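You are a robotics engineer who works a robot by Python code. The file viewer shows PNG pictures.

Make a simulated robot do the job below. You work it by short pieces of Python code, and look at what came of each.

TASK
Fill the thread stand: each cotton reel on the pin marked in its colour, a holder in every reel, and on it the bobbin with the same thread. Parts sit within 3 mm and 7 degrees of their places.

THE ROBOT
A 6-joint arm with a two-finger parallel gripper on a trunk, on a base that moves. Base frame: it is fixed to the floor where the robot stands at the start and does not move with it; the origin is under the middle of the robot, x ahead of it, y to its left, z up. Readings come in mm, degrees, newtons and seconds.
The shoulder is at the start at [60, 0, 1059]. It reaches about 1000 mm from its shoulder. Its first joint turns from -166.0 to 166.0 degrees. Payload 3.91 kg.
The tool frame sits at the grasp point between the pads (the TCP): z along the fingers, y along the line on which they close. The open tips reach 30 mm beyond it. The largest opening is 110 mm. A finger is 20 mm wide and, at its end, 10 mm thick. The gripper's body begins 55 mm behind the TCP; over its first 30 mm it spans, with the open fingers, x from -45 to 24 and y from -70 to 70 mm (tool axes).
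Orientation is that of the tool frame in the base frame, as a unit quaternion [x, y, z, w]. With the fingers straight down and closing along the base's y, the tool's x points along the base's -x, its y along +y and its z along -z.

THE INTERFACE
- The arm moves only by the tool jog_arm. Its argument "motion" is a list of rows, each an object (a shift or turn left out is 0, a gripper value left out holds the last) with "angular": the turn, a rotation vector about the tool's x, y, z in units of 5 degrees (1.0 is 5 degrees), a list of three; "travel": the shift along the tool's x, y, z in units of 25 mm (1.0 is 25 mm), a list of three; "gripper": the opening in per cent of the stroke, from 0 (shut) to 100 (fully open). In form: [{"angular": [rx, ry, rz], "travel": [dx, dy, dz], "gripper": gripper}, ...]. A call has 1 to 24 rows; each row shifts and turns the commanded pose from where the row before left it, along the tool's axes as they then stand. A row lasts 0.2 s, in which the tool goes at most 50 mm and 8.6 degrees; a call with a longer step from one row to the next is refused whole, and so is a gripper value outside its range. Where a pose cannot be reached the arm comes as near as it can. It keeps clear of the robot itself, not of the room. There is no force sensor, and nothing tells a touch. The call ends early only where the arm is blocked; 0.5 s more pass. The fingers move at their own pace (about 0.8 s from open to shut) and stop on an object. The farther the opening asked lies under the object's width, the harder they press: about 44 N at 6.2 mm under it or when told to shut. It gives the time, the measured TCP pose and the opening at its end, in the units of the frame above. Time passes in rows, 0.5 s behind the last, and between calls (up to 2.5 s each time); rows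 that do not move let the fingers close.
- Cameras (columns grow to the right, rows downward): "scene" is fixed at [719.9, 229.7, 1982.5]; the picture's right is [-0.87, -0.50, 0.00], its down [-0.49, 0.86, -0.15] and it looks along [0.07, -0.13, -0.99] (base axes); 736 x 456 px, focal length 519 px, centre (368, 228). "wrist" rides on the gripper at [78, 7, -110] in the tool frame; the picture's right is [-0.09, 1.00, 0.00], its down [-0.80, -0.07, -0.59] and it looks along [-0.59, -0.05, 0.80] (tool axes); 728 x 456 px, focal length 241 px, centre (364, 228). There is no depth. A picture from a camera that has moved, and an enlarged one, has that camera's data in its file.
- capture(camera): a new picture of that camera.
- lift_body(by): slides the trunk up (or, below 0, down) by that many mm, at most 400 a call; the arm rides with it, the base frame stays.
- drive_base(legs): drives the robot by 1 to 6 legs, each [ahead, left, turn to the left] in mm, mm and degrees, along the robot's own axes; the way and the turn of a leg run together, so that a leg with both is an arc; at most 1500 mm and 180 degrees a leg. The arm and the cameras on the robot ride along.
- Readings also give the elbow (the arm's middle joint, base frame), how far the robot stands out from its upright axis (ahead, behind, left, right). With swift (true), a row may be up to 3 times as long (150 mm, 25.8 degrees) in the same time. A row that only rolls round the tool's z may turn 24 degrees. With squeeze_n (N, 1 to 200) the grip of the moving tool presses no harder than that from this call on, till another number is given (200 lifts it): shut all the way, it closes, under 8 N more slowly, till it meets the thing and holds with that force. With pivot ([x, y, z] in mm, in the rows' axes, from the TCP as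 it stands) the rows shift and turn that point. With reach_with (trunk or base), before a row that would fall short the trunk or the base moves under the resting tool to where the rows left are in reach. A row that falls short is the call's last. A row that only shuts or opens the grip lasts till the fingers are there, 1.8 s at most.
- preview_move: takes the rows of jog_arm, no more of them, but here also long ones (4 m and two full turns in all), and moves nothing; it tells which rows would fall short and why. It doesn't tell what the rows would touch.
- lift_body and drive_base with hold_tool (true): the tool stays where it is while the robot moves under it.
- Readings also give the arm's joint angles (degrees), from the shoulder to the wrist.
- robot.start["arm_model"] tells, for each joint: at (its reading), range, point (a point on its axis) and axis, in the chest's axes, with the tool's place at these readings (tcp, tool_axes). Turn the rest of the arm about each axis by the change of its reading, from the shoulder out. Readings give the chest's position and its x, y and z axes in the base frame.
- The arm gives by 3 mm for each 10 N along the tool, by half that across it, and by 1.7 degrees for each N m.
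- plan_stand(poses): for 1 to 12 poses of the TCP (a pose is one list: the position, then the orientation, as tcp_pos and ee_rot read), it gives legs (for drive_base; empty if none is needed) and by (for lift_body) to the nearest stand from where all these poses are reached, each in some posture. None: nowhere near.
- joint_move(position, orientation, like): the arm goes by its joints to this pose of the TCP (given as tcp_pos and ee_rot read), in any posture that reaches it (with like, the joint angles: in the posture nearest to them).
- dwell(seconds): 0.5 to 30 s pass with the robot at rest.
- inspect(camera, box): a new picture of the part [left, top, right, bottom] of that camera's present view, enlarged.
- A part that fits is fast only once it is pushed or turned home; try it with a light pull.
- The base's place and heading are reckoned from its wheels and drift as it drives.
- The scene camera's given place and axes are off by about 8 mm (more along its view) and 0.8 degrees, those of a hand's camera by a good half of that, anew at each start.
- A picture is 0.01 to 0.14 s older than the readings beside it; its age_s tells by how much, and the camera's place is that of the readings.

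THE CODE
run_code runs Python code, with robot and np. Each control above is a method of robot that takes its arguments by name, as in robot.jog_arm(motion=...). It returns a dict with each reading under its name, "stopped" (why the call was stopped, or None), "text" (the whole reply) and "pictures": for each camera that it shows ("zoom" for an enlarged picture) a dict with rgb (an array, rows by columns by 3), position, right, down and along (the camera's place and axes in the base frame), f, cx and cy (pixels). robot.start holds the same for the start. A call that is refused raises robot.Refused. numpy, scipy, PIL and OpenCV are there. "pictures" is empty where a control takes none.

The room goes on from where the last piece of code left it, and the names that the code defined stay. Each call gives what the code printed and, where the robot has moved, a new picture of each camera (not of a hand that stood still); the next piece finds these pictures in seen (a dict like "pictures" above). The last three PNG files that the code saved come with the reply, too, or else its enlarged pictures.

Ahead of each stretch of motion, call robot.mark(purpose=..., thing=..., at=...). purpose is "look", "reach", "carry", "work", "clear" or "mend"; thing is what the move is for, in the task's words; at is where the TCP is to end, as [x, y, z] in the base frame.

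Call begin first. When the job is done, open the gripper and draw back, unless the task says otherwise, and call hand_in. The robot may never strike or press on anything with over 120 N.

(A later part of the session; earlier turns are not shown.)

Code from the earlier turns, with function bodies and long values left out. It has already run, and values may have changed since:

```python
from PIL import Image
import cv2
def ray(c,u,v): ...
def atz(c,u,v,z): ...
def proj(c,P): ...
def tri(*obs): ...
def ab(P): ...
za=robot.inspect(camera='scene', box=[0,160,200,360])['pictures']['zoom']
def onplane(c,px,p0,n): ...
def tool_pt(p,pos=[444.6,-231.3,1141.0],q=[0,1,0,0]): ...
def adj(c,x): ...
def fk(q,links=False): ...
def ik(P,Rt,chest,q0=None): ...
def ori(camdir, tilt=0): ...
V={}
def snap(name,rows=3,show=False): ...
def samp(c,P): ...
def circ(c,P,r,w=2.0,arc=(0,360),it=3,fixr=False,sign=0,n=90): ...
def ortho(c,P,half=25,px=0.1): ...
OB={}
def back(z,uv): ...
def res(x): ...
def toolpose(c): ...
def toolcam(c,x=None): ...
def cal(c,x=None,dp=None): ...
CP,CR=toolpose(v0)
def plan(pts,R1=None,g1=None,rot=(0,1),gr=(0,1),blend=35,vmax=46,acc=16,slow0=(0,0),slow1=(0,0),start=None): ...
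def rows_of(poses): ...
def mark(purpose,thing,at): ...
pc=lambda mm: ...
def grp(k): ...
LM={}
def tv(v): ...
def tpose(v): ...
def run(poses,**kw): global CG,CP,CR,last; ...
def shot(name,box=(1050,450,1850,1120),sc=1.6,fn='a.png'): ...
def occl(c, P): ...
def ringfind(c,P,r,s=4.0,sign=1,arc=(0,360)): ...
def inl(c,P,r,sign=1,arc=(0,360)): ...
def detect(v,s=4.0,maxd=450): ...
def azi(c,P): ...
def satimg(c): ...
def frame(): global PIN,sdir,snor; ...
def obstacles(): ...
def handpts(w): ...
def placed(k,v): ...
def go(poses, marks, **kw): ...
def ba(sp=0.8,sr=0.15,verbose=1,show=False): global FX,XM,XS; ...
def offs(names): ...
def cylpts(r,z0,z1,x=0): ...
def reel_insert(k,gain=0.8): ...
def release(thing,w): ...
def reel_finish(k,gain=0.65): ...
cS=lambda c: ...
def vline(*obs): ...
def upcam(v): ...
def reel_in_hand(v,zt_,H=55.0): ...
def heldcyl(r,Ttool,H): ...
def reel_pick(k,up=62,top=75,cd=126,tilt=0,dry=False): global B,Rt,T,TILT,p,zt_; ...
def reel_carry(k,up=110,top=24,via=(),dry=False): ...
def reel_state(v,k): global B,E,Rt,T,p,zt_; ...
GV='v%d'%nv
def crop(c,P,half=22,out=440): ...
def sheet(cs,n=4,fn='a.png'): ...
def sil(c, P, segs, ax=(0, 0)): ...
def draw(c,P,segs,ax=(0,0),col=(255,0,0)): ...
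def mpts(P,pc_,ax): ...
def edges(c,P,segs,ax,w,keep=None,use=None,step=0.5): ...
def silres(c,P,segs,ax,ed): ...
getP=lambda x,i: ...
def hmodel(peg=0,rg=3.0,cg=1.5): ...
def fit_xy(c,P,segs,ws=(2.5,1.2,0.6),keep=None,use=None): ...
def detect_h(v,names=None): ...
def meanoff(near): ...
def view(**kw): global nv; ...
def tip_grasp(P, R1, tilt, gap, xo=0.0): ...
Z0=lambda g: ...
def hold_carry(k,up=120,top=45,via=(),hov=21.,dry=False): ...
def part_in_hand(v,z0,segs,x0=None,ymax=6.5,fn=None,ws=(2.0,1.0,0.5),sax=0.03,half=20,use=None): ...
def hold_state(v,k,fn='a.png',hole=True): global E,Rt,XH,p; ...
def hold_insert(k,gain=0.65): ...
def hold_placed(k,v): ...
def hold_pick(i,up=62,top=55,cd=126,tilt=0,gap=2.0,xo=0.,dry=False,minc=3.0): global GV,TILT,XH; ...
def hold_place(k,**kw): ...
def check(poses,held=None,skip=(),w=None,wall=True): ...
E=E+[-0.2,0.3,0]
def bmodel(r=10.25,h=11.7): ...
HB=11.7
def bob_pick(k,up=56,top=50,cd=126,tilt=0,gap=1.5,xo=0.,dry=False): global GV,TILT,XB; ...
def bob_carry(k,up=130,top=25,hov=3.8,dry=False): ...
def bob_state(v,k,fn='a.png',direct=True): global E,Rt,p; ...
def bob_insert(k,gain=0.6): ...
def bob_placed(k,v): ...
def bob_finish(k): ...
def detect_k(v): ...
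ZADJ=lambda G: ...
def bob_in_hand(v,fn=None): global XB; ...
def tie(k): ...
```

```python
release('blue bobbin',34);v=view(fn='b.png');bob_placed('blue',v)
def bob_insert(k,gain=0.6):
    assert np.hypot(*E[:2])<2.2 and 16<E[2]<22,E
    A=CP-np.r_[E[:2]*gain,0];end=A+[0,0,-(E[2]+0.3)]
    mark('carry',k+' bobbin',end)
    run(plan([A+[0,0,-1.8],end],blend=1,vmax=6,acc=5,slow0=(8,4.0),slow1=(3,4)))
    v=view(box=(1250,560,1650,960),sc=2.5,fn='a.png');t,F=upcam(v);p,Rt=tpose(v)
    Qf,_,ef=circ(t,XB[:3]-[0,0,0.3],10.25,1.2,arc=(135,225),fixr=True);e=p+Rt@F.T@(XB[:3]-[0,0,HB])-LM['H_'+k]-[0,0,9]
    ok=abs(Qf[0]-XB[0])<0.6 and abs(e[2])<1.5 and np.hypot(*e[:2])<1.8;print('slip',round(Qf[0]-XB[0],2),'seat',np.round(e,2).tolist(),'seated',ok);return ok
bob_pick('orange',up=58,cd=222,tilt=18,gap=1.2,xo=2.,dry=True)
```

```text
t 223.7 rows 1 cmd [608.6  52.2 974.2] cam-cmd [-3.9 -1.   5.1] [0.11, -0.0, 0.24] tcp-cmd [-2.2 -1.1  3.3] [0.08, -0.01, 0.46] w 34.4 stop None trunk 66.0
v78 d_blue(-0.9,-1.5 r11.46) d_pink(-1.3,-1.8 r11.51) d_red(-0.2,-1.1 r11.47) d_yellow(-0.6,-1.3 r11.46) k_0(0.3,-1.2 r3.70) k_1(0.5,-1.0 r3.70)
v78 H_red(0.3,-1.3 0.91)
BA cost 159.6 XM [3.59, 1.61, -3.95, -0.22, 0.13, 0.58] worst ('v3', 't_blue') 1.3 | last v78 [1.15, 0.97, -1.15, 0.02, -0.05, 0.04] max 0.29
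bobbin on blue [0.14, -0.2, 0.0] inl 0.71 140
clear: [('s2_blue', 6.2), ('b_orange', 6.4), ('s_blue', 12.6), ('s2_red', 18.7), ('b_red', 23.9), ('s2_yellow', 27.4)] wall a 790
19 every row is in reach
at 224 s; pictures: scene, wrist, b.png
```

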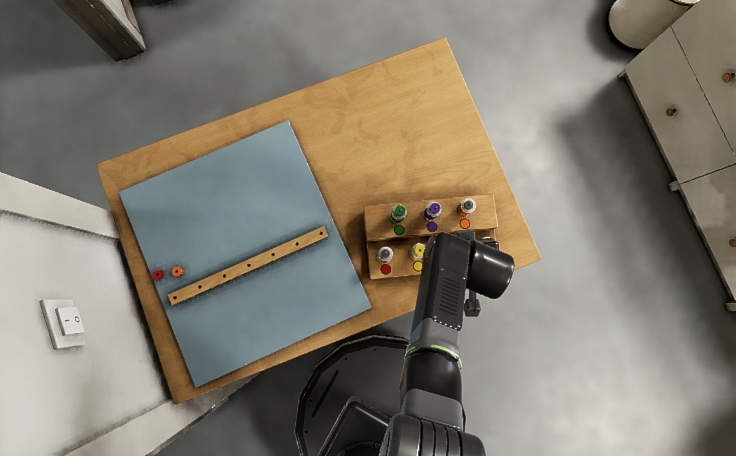

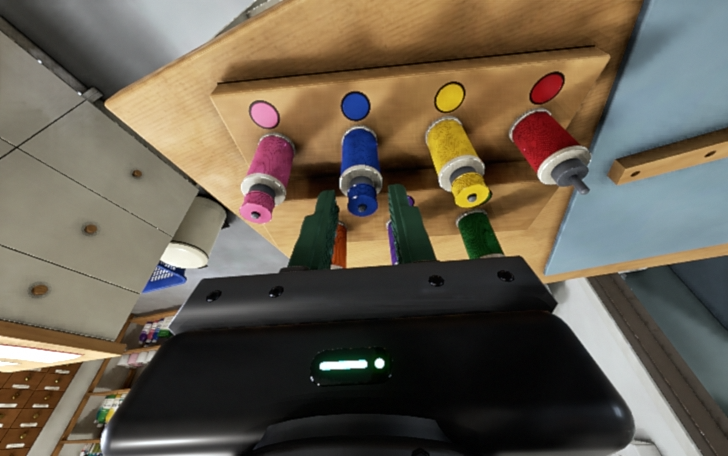

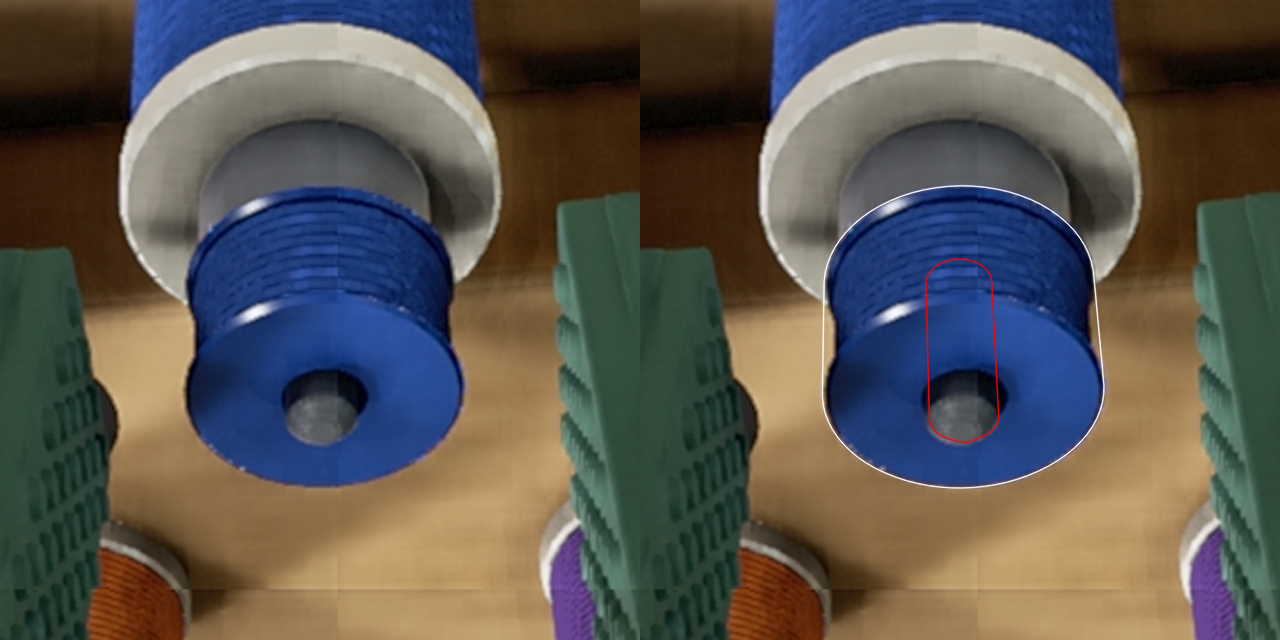

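```python
bob_pick('orange',up=58,cd=222,tilt=18,gap=1.2,xo=2.);tie('orange')
v=bob_carry('orange',up=145,top=28)
if bob_finish('orange'): bob_pick('red',up=62,cd=231,tilt=27,gap=1.0,xo=3.5,dry=True)
```

```text
clear: [('s2_blue', 6.2), ('b_orange', 6.4), ('s_blue', 12.6), ('s2_red', 18.7), ('b_red', 23.9), ('s2_yellow', 27.4)] wall a 790
t 229.0 rows 20 cmd [1088.5  372.4  897.3] cam-cmd [-2.8  2.1  3.3] [0.22, 0.29, -0.01] tcp-cmd [-3.3  1.   3.5] [0.12, 0.29, 0.05] w 19.6 stop None trunk 66.0
v79 b_red(0.1,1.1 r3.13) k_5(0.2,1.1 r3.76) k_6(0.1,1.0 r3.73)
BA cost 160.8 XM [3.66, 1.6, -4.03, -0.22, 0.13, 0.58] worst ('v3', 't_blue') 1.3 | last v79 [-0.23, -1.03, 0.08, 0.01, -0.02, -0.05] max 0.17
true-cmd [-3.   1.1  3.4] expected [-7.65, 0.89, -21.37]
v79 hole [-7.79, -0.04, -21.39] r 3.16 far rim dx 0.04 foot dx -0.03
v79 hole [-7.78, -0.04, -21.39] r 3.16 far rim dx 0.03 foot dx -0.03
BA cost 160.8 XM [3.66, 1.6, -4.03, -0.22, 0.13, 0.58] worst ('v3', 't_blue') 1.3 | last v79 [-0.23, -1.03, 0.08, 0.01, -0.02, -0.05] max 0.17
v79 hole [-7.78, -0.04, -21.38] r 3.16 far rim dx 0.03 foot dx -0.03
BA cost 160.8 XM [3.66, 1.6, -4.03, -0.22, 0.13, 0.58] worst ('v3', 't_blue') 1.3 | last v79 [-0.23, -1.03, 0.08, 0.01, -0.02, -0.05] max 0.17
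v79 hole [-7.78, -0.04, -21.38] r 3.16 far rim dx 0.03 foot dx -0.03
expected [-7.66, 0.88, -21.37] true-cmd [-3.   1.1  3.4]
clear: [('s2_orange', 3.4), ('b_red', 20.5), ('s_orange', 27.4), ('s2_green', 29.1), ('s2_purple', 30.0), ('s_purple', 44.9)] wall a 791
t 233.5 rows 20 cmd [ 624.2  -30.1 1024. ] cam-cmd [-2.   0.8  3.2] [-0.06, 0.14, 0.19] tcp-cmd [-1.5 -1.1  3.3] [-0.16, 0.28, 0.25] w 19.6 stop None trunk 66.0
v80 d_green(1.0,1.3 r11.42) d_orange(0.9,1.2 r11.40) d_purple(0.9,1.2 r11.40) k_0(1.4,1.6 r3.74)
BA cost 163.9 XM [3.66, 1.61, -4.07, -0.22, 0.13, 0.58] worst ('v3', 't_blue') 1.3 | last v80 [-0.68, -1.19, -0.05, -0.02, 0.08, -0.04] max 0.14
v80 hole [-7.72, -0.02, -21.34] r 3.15 far rim dx -0.04 foot dx -0.04
   holder seen - map [0.09, -0.01, 0.0] 0.92 40
bore-pin, height over collar [-0.15, -0.17, 18.38] true-cmd [-2.7 -0.4  3.1]
t 234.7 rows 5 cmd [ 624.2  -30.  1005.3] cam-cmd [-1.9 -0.5  2.7] [-0.12, 0.13, 0.09] tcp-cmd [-2.  -1.4  3.4] [-0.14, 0.27, 0.15] w 19.6 stop None trunk 66.0
v81 d_green(0.6,-0.3 r11.37) d_orange(0.8,0.0 r11.37) d_purple(0.7,-0.1 r11.36)
BA cost 165.7 XM [3.66, 1.6, -4.15, -0.22, 0.13, 0.57] worst ('v3', 't_blue') 1.3 | last v81 [-0.75, 0.03, 0.4, 0.07, 0.05, 0.06] max 0.18
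slip -0.19 seat [0.05, -0.12, -0.35] seated True
t 235.5 rows 1 cmd [ 624.2  -30.  1005.3] cam-cmd [-1.5 -0.1  3.1] [-0.06, 0.12, 0.09] tcp-cmd [-1.7 -1.   3.7] [0.01, 0.32, 0.16] w 34.8 stop None trunk 66.0
v82 d_green(0.5,-0.4 r11.37) d_orange(0.8,-0.0 r11.36) d_purple(0.6,-0.2 r11.37)
BA cost 167.5 XM [3.66, 1.6, -4.22, -0.22, 0.13, 0.57] worst ('v3', 't_blue') 1.3 | last v82 [-0.71, 0.08, 0.41, 0.08, 0.04, 0.06] max 0.19
bobbin on orange [0.22, 0.61, 0.0] inl 0.74 140
clear: [('s2_orange', 6.0), ('b_red', 6.0), ('s_orange', 13.3), ('s2_green', 16.6), ('s2_purple', 27.6), ('s_purple', 30.8)] wall a 809
21 every row is in reach
at 236 s; pictures: scene, wrist, g.png, a.png, b.png
```

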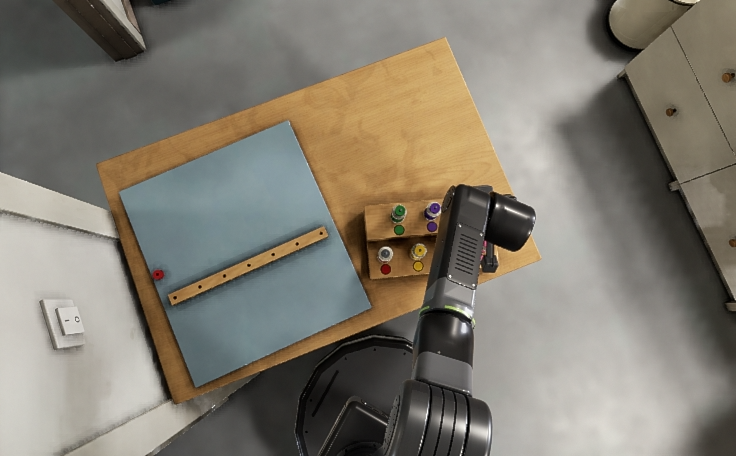

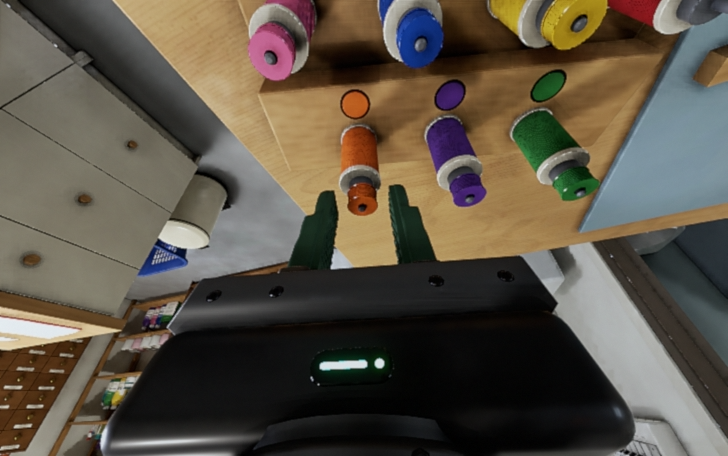

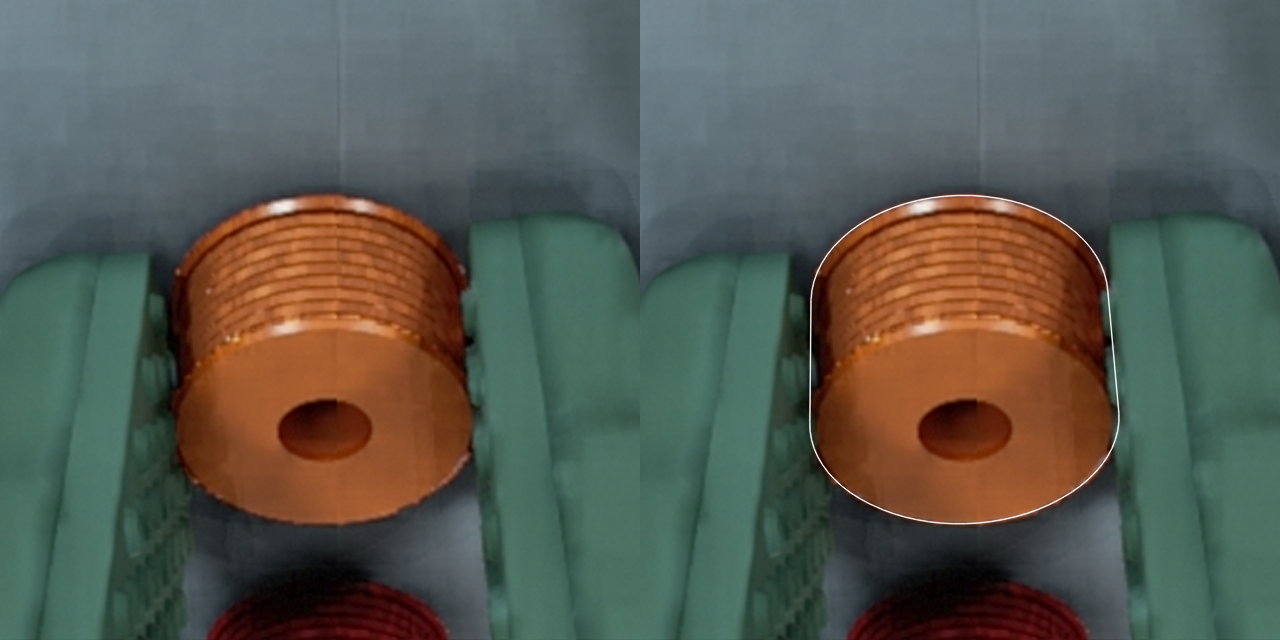

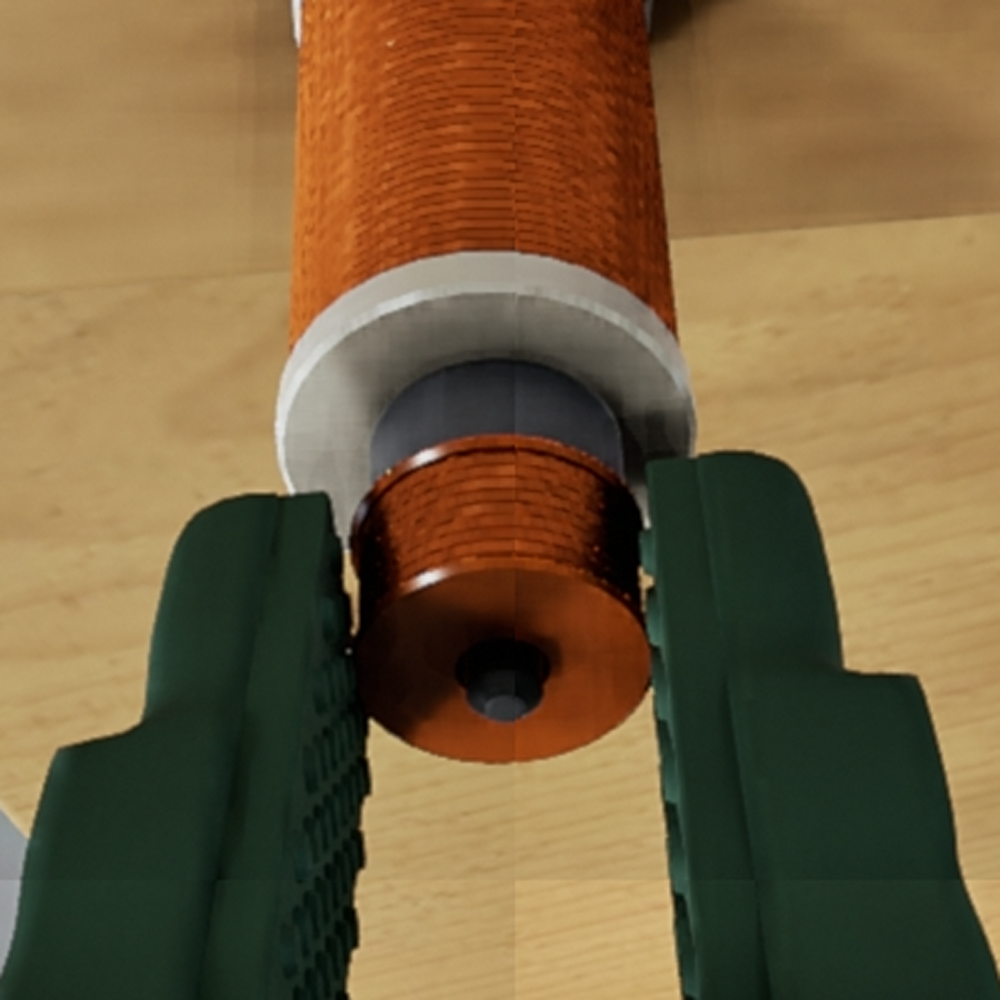

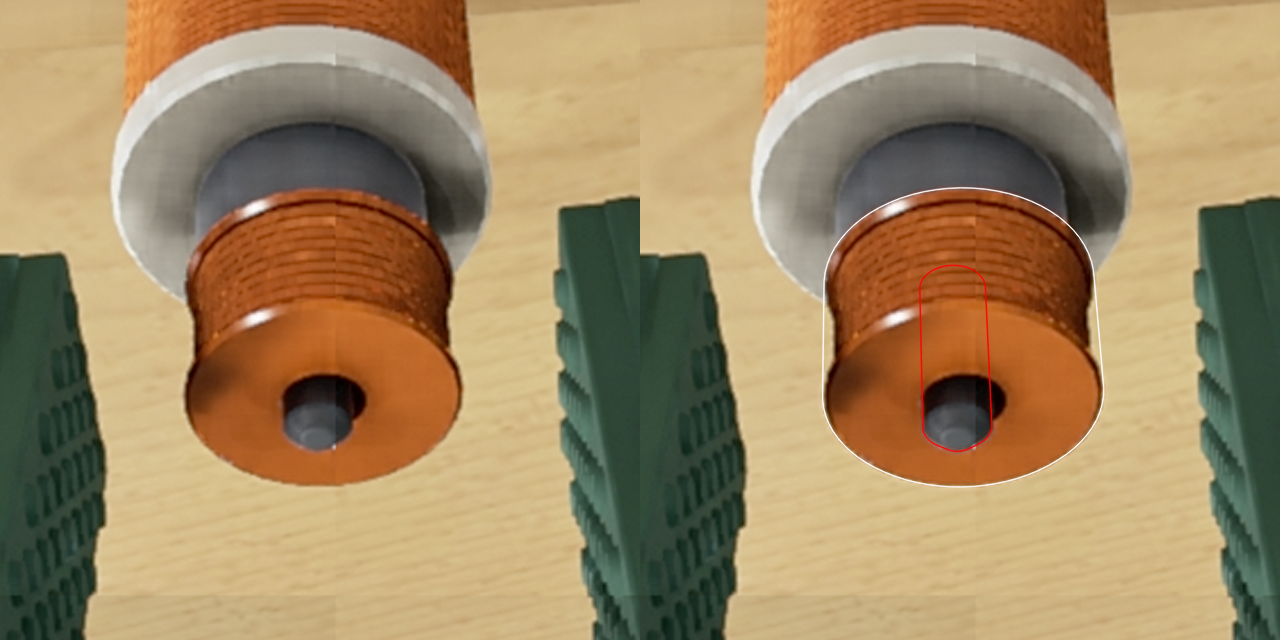

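```python
bob_pick('red',up=66,cd=231,tilt=26,gap=1.0,xo=3.)
tie('red')
bob_carry('red',up=105,top=22,dry=True)
```

```text
clear: [('s2_orange', 6.0), ('b_red', 6.0), ('s_orange', 13.3), ('s2_green', 19.5), ('s2_purple', 27.6), ('s_purple', 30.8)] wall a 810
t 241.7 rows 22 cmd [1120.   394.7  897. ] cam-cmd [-5.6  2.4  5. ] [-0.1, 0.06, 0.23] tcp-cmd [-4.9 -0.5  2.4] [-0.28, 0.23, 0.29] w 19.7 stop None trunk 66.0
v83 k_5(-1.1,2.8 r3.85) k_6(-0.6,3.8 r3.82)
BA cost 173.7 XM [3.66, 1.59, -4.22, -0.22, 0.13, 0.57] worst ('v3', 't_blue') 1.3 | last v83 [1.05, -1.58, -1.47, -0.04, 0.0, -0.05] max 0.19
true-cmd [-4.5  0.8  3.6] expected [-11.82, 1.45, -21.01]
v83 hole [-10.79, 0.0, -21.03] r 3.16 far rim dx 0.03 foot dx 0.04
v83 hole [-10.79, 0.0, -21.03] r 3.16 far rim dx 0.03 foot dx 0.04
BA cost 177.9 XM [3.64, 1.57, -4.19, -0.22, 0.14, 0.57] worst ('v3', 't_blue') 1.3 | last v83 [0.89, -1.48, -1.01, -0.12, -0.29, 0.03] max 0.94
v83 hole [-11.57, 0.08, -21.56] r 3.18 far rim dx -0.03 foot dx 0.18
BA cost 177.9 XM [3.64, 1.57, -4.19, -0.22, 0.14, 0.57] worst ('v3', 't_blue') 1.3 | last v83 [0.89, -1.49, -1.01, -0.12, -0.29, 0.03] max 0.94
v83 hole [-11.58, 0.08, -21.57] r 3.18 far rim dx -0.03 foot dx 0.19
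expected [-11.76, 1.51, -21.57] true-cmd [-4.7  0.9  4. ]
clear: [('s2_red', 3.9), ('s_red', 27.9), ('s2_yellow', 41.2), ('s_yellow', 46.7), ('s_green', 56.2), ('s2_green', 60.4)] wall a 811
at 242 s; pictures: scene, wrist, g.png
```

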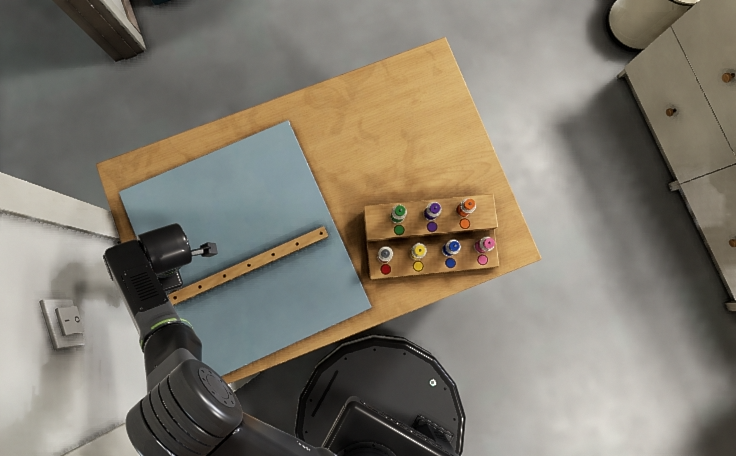

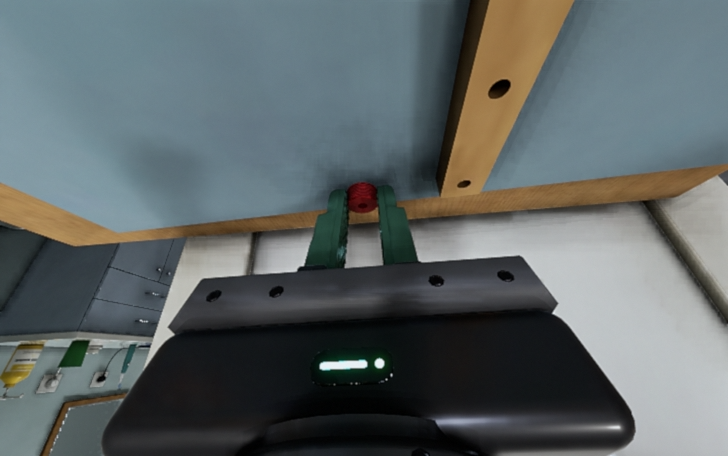

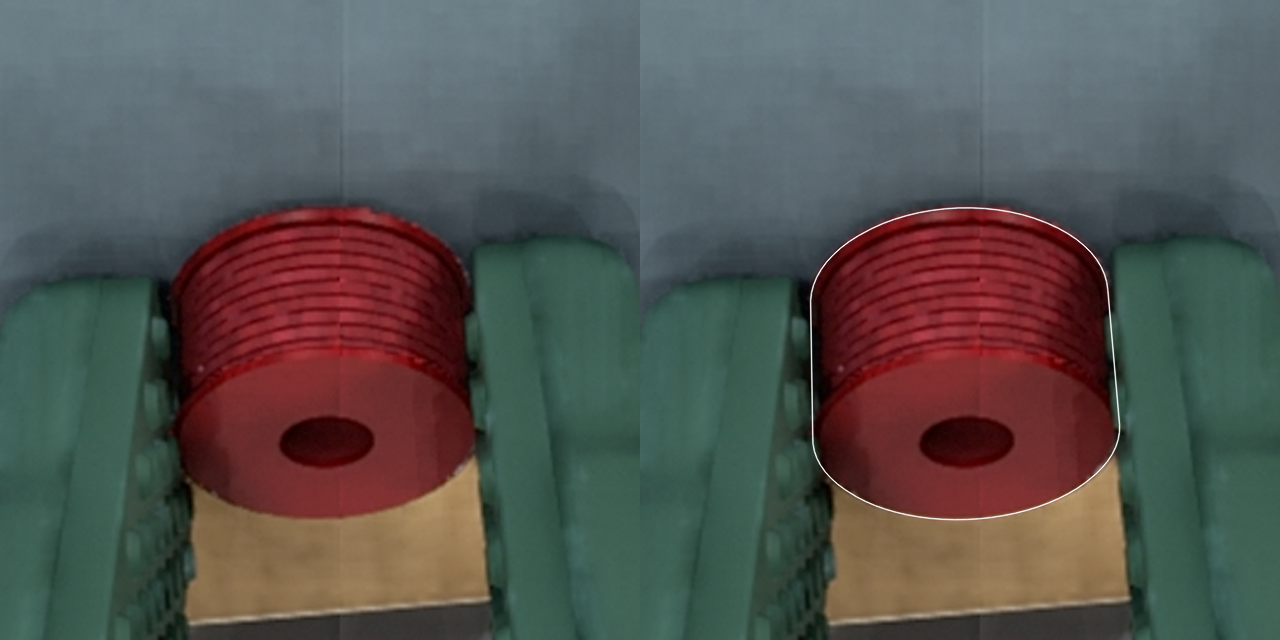

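```python
del OB[GV,'b_red'];ba();bob_in_hand(GV)
v=bob_carry('red',up=105,top=22)
```

```text
BA cost 173.6 XM [3.67, 1.55, -4.2, -0.22, 0.13, 0.57] worst ('v3', 't_blue') 1.3 | last v83 [0.98, -1.55, -1.49, -0.03, 0.0, -0.05] max 0.17
v83 hole [-10.75, 0.04, -21.03] r 3.16 far rim dx 0.03 foot dx 0.04
clear: [('s2_red', 3.7), ('s_red', 27.7), ('s2_yellow', 40.9), ('s_yellow', 46.1), ('s_green', 55.3), ('s2_green', 59.5)] wall a 811
t 246.7 rows 19 cmd [719.3 137.6 994. ] cam-cmd [-3.9  0.9  2.1] [0.03, 0.13, 0.47] tcp-cmd [-3.7 -0.1  1.1] [0.18, 0.27, 0.42] w 19.7 stop None trunk 66.0
v84 d_blue(0.4,1.2 r11.45) d_green(-0.1,1.6 r11.31) d_pink(0.7,1.3 r11.43) d_red(-0.1,1.1 r11.35) d_yellow(0.2,1.2 r11.38) k_0(-0.8,1.3 r3.66) k_1(-1.0,1.2 r3.68) k_2(-1.2,1.0 r3.68) k_3(-1.5,0.8 r3.68)
v84 H_red(-0.2,1.5 0.80)
BA cost 176.5 XM [3.64, 1.55, -4.15, -0.22, 0.13, 0.57] worst ('v3', 't_blue') 1.3 | last v84 [-0.2, -0.77, 0.66, 0.01, -0.02, -0.06] max 0.15
v84 hole [-10.65, 0.03, -21.06] r 3.16 far rim dx 0.08 foot dx -0.03
   holder seen - map [0.0, 0.07, 0.0] 0.95 40
bore-pin, height over collar [-1.57, 0.47, 18.12] true-cmd [-4.1  0.1  2.7]
at 247 s; pictures: scene, wrist, b.png, a.png
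```

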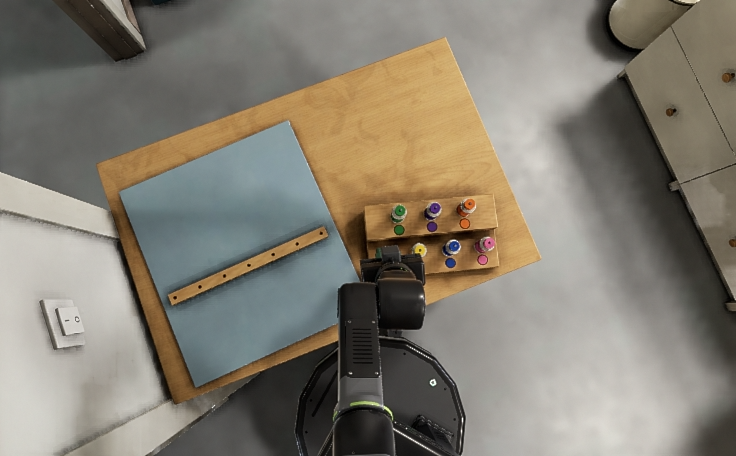

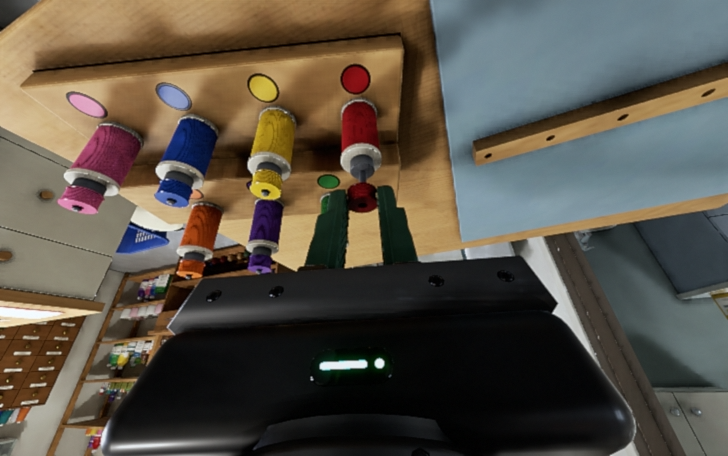

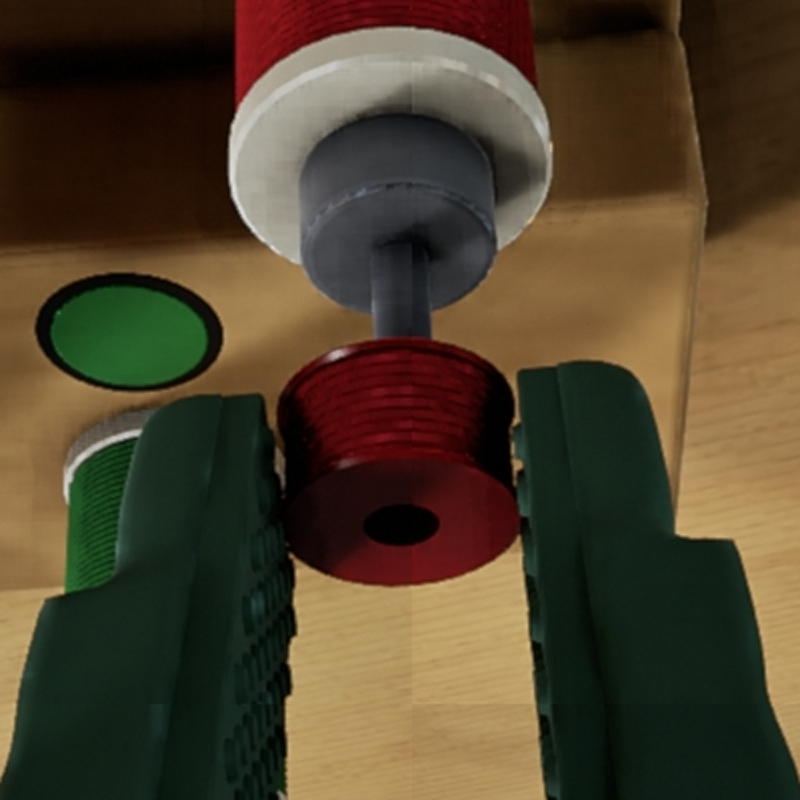

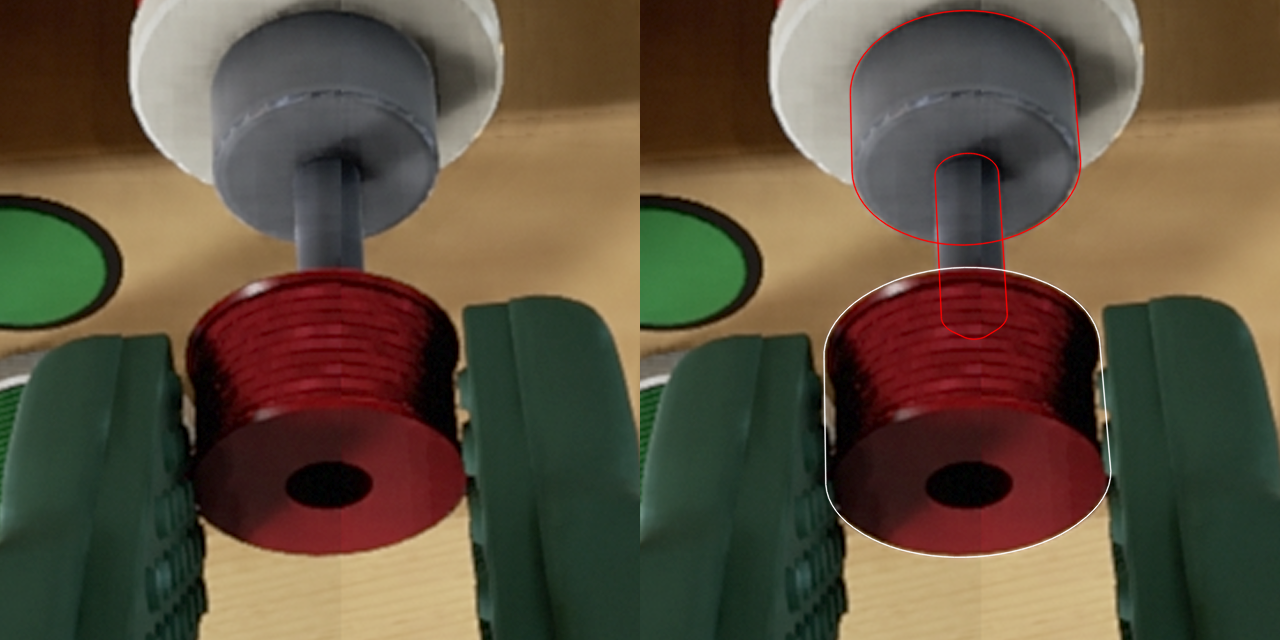

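```python
if bob_insert('red',gain=0.58):
    release('red bobbin',36);v=view(fn='b.png');bob_placed('red',v)
```

```text
t 248.1 rows 5 cmd [720.2 137.3 975.6] cam-cmd [-3.9 -0.1  3.1] [0.02, 0.08, 0.37] tcp-cmd [-3.4  0.   3.2] [0.18, 0.27, 0.42] w 19.7 stop None trunk 66.0
v85 d_blue(-0.2,-0.1 r11.50) d_pink(-0.2,0.1 r11.47) d_red(0.0,-0.2 r11.41) d_yellow(-0.1,-0.2 r11.43) k_0(0.2,-0.5 r3.69) k_1(0.4,-0.5 r3.70) k_2(0.5,-0.4 r3.71)
BA cost 176.9 XM [3.64, 1.55, -4.19, -0.22, 0.13, 0.57] worst ('v3', 't_blue') 1.3 | last v85 [0.12, 0.18, -0.11, -0.0, 0.03, 0.07] max 0.11
slip -0.08 seat [-0.35, 0.19, -0.02] seated True
t 248.9 rows 1 cmd [720.2 137.3 975.6] cam-cmd [-3.5  0.2  4. ] [0.08, 0.12, -0.04] tcp-cmd [-2.9  0.3  3.6] [0.1, 0.12, -0.09] w 35.5 stop None trunk 66.0
v86 d_blue(-0.3,-1.0 r11.54) d_pink(-0.5,-1.2 r11.52) d_red(0.1,-0.6 r11.44) d_yellow(-0.1,-0.8 r11.47) k_0(0.6,-0.4 r3.68) k_1(0.7,-0.2 r3.70) k_2(0.7,-0.1 r3.72)
BA cost 177.5 XM [3.66, 1.55, -4.23, -0.22, 0.13, 0.57] worst ('v3', 't_blue') 1.3 | last v86 [0.15, 0.17, -0.6, 0.01, -0.01, -0.04] max 0.12
bobbin on red [-0.11, 0.73, 0.0] inl 0.59 139
at 249 s; pictures: scene, wrist, a.png, b.png
```

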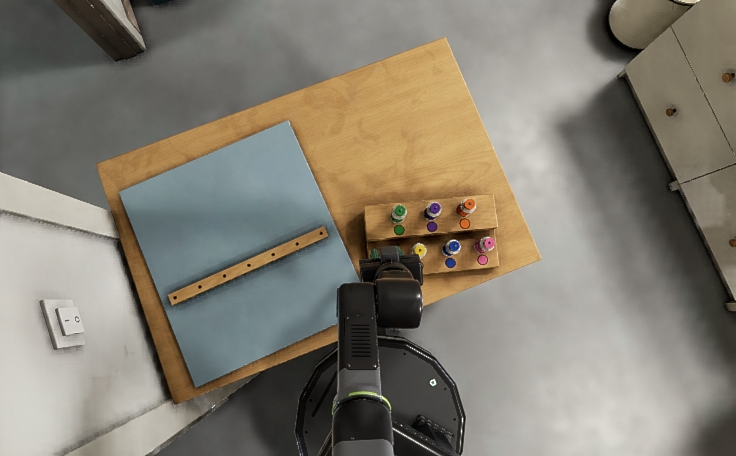

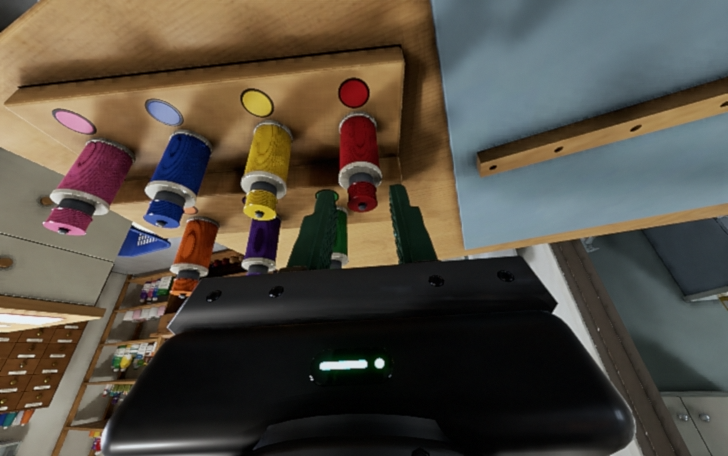

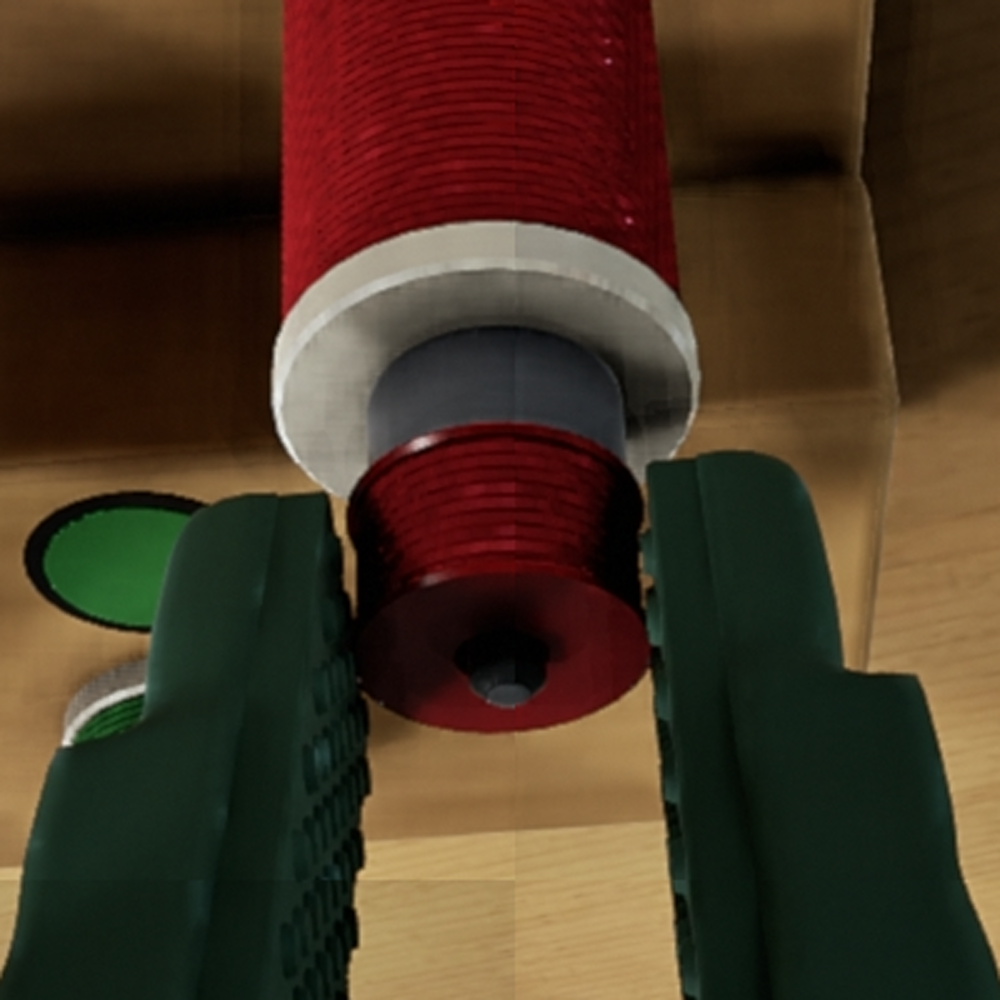

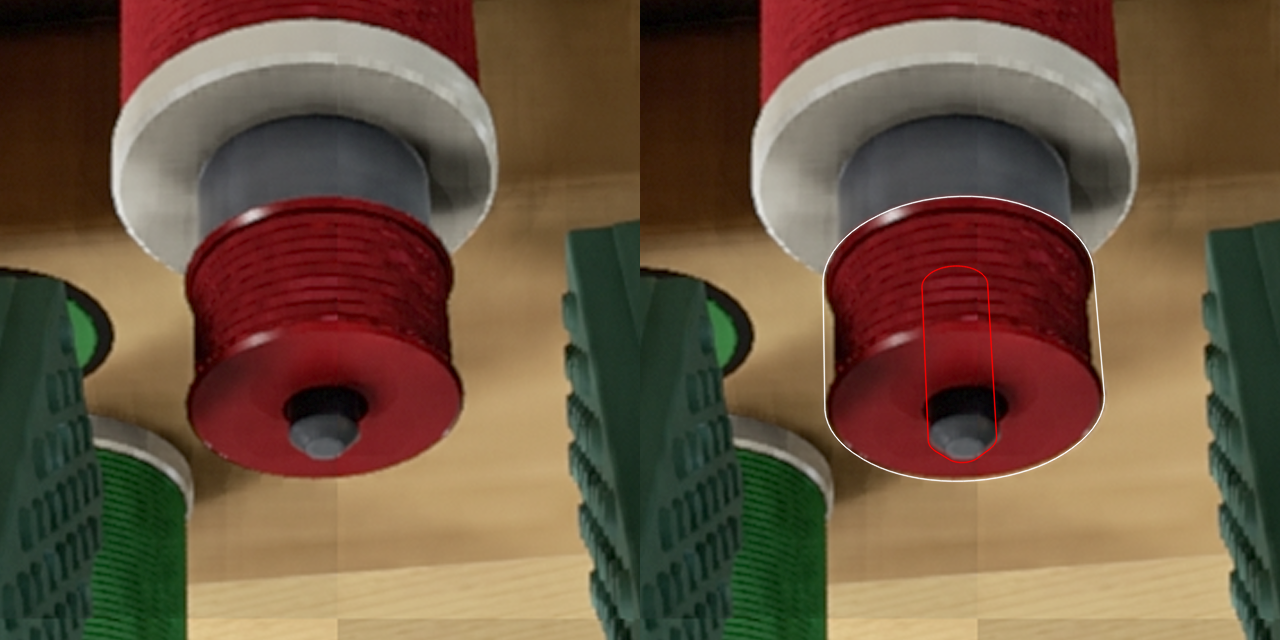

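```python
end=CP+[55,55,115]
ps=plan([CP+[0,0,62],end],None,100.,blend=30,gr=(40,-5));check(ps)
mark('clear','thread stand',end);run(ps)
v=view(box=(300,150,1700,1120),sc=1.2,fn='a.png')
z=robot.inspect(camera='scene',box=[370,190,505,280])['pictures']['zoom'];Image.fromarray(cv2.resize(z['rgb'],None,fx=1.8,fy=1.8,interpolation=cv2.INTER_CUBIC)).save('g.png')
c=tv(v);cs=[]
for k in ['pink','blue','yellow','red','orange','purple','green']:
    cc=crop(c,PIN[k]+[0,0,42],52,440);cc['rgb']=(255*(cc['rgb']/255.)**0.8).astype(np.uint8)
    cs.append(draw(cc,PIN[k],[[(0,15),(55,15)],[(55,9),(64,9)],[(64,10.25),(75.7,10.25)],[(75.7,2.5),(77.8,2.5),(79,1.3)]],col=(0,255,255)))
sheet(cs,4,'b.png')
sw=robot.inspect(camera='scene',box=[0,160,200,360])['pictures']['zoom']
print('switch picture diff',np.abs(sw['rgb'][310:440,80:200].astype(float)-za['rgb'][310:440,80:200]).mean())
```

```text
clear: [('s2_red', 7.0), ('s_red', 13.3), ('s2_yellow', 28.1), ('s_yellow', 30.7), ('s_green', 51.7), ('s2_green', 56.5)] wall a 0
t 250.7 rows 7 cmd [ 775.2  192.3 1090.6] cam-cmd [-5.  -0.4  4.5] [-0.23, 0.07, 0.11] tcp-cmd [-3.9  0.1  2.6] [-0.09, 0.12, 0.15] w 110.0 stop None trunk 66.0
v87 d_blue(-1.4,-2.1 r11.54) d_green(-0.9,-2.0 r11.41) d_pink(-1.7,-2.3 r11.51) d_red(-1.0,-1.7 r11.43) d_yellow(-1.2,-1.9 r11.49) k_0(-0.5,-1.5 r3.68) k_1(-0.5,-1.3 r3.69) k_2(-0.6,-1.2 r3.69) k_3(-0.6,-1.1 r3.70) k_4(-0.6,-1.0 r3.71)
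BA cost 180.3 XM [3.66, 1.56, -4.27, -0.22, 0.13, 0.57] worst ('v3', 't_blue') 1.3 | last v87 [0.89, 0.77, -0.79, 0.09, -0.03, -0.02] max 0.17
switch picture diff 12.02897435897436
at 251 s; pictures: scene, wrist, a.png, g.png, b.png
```

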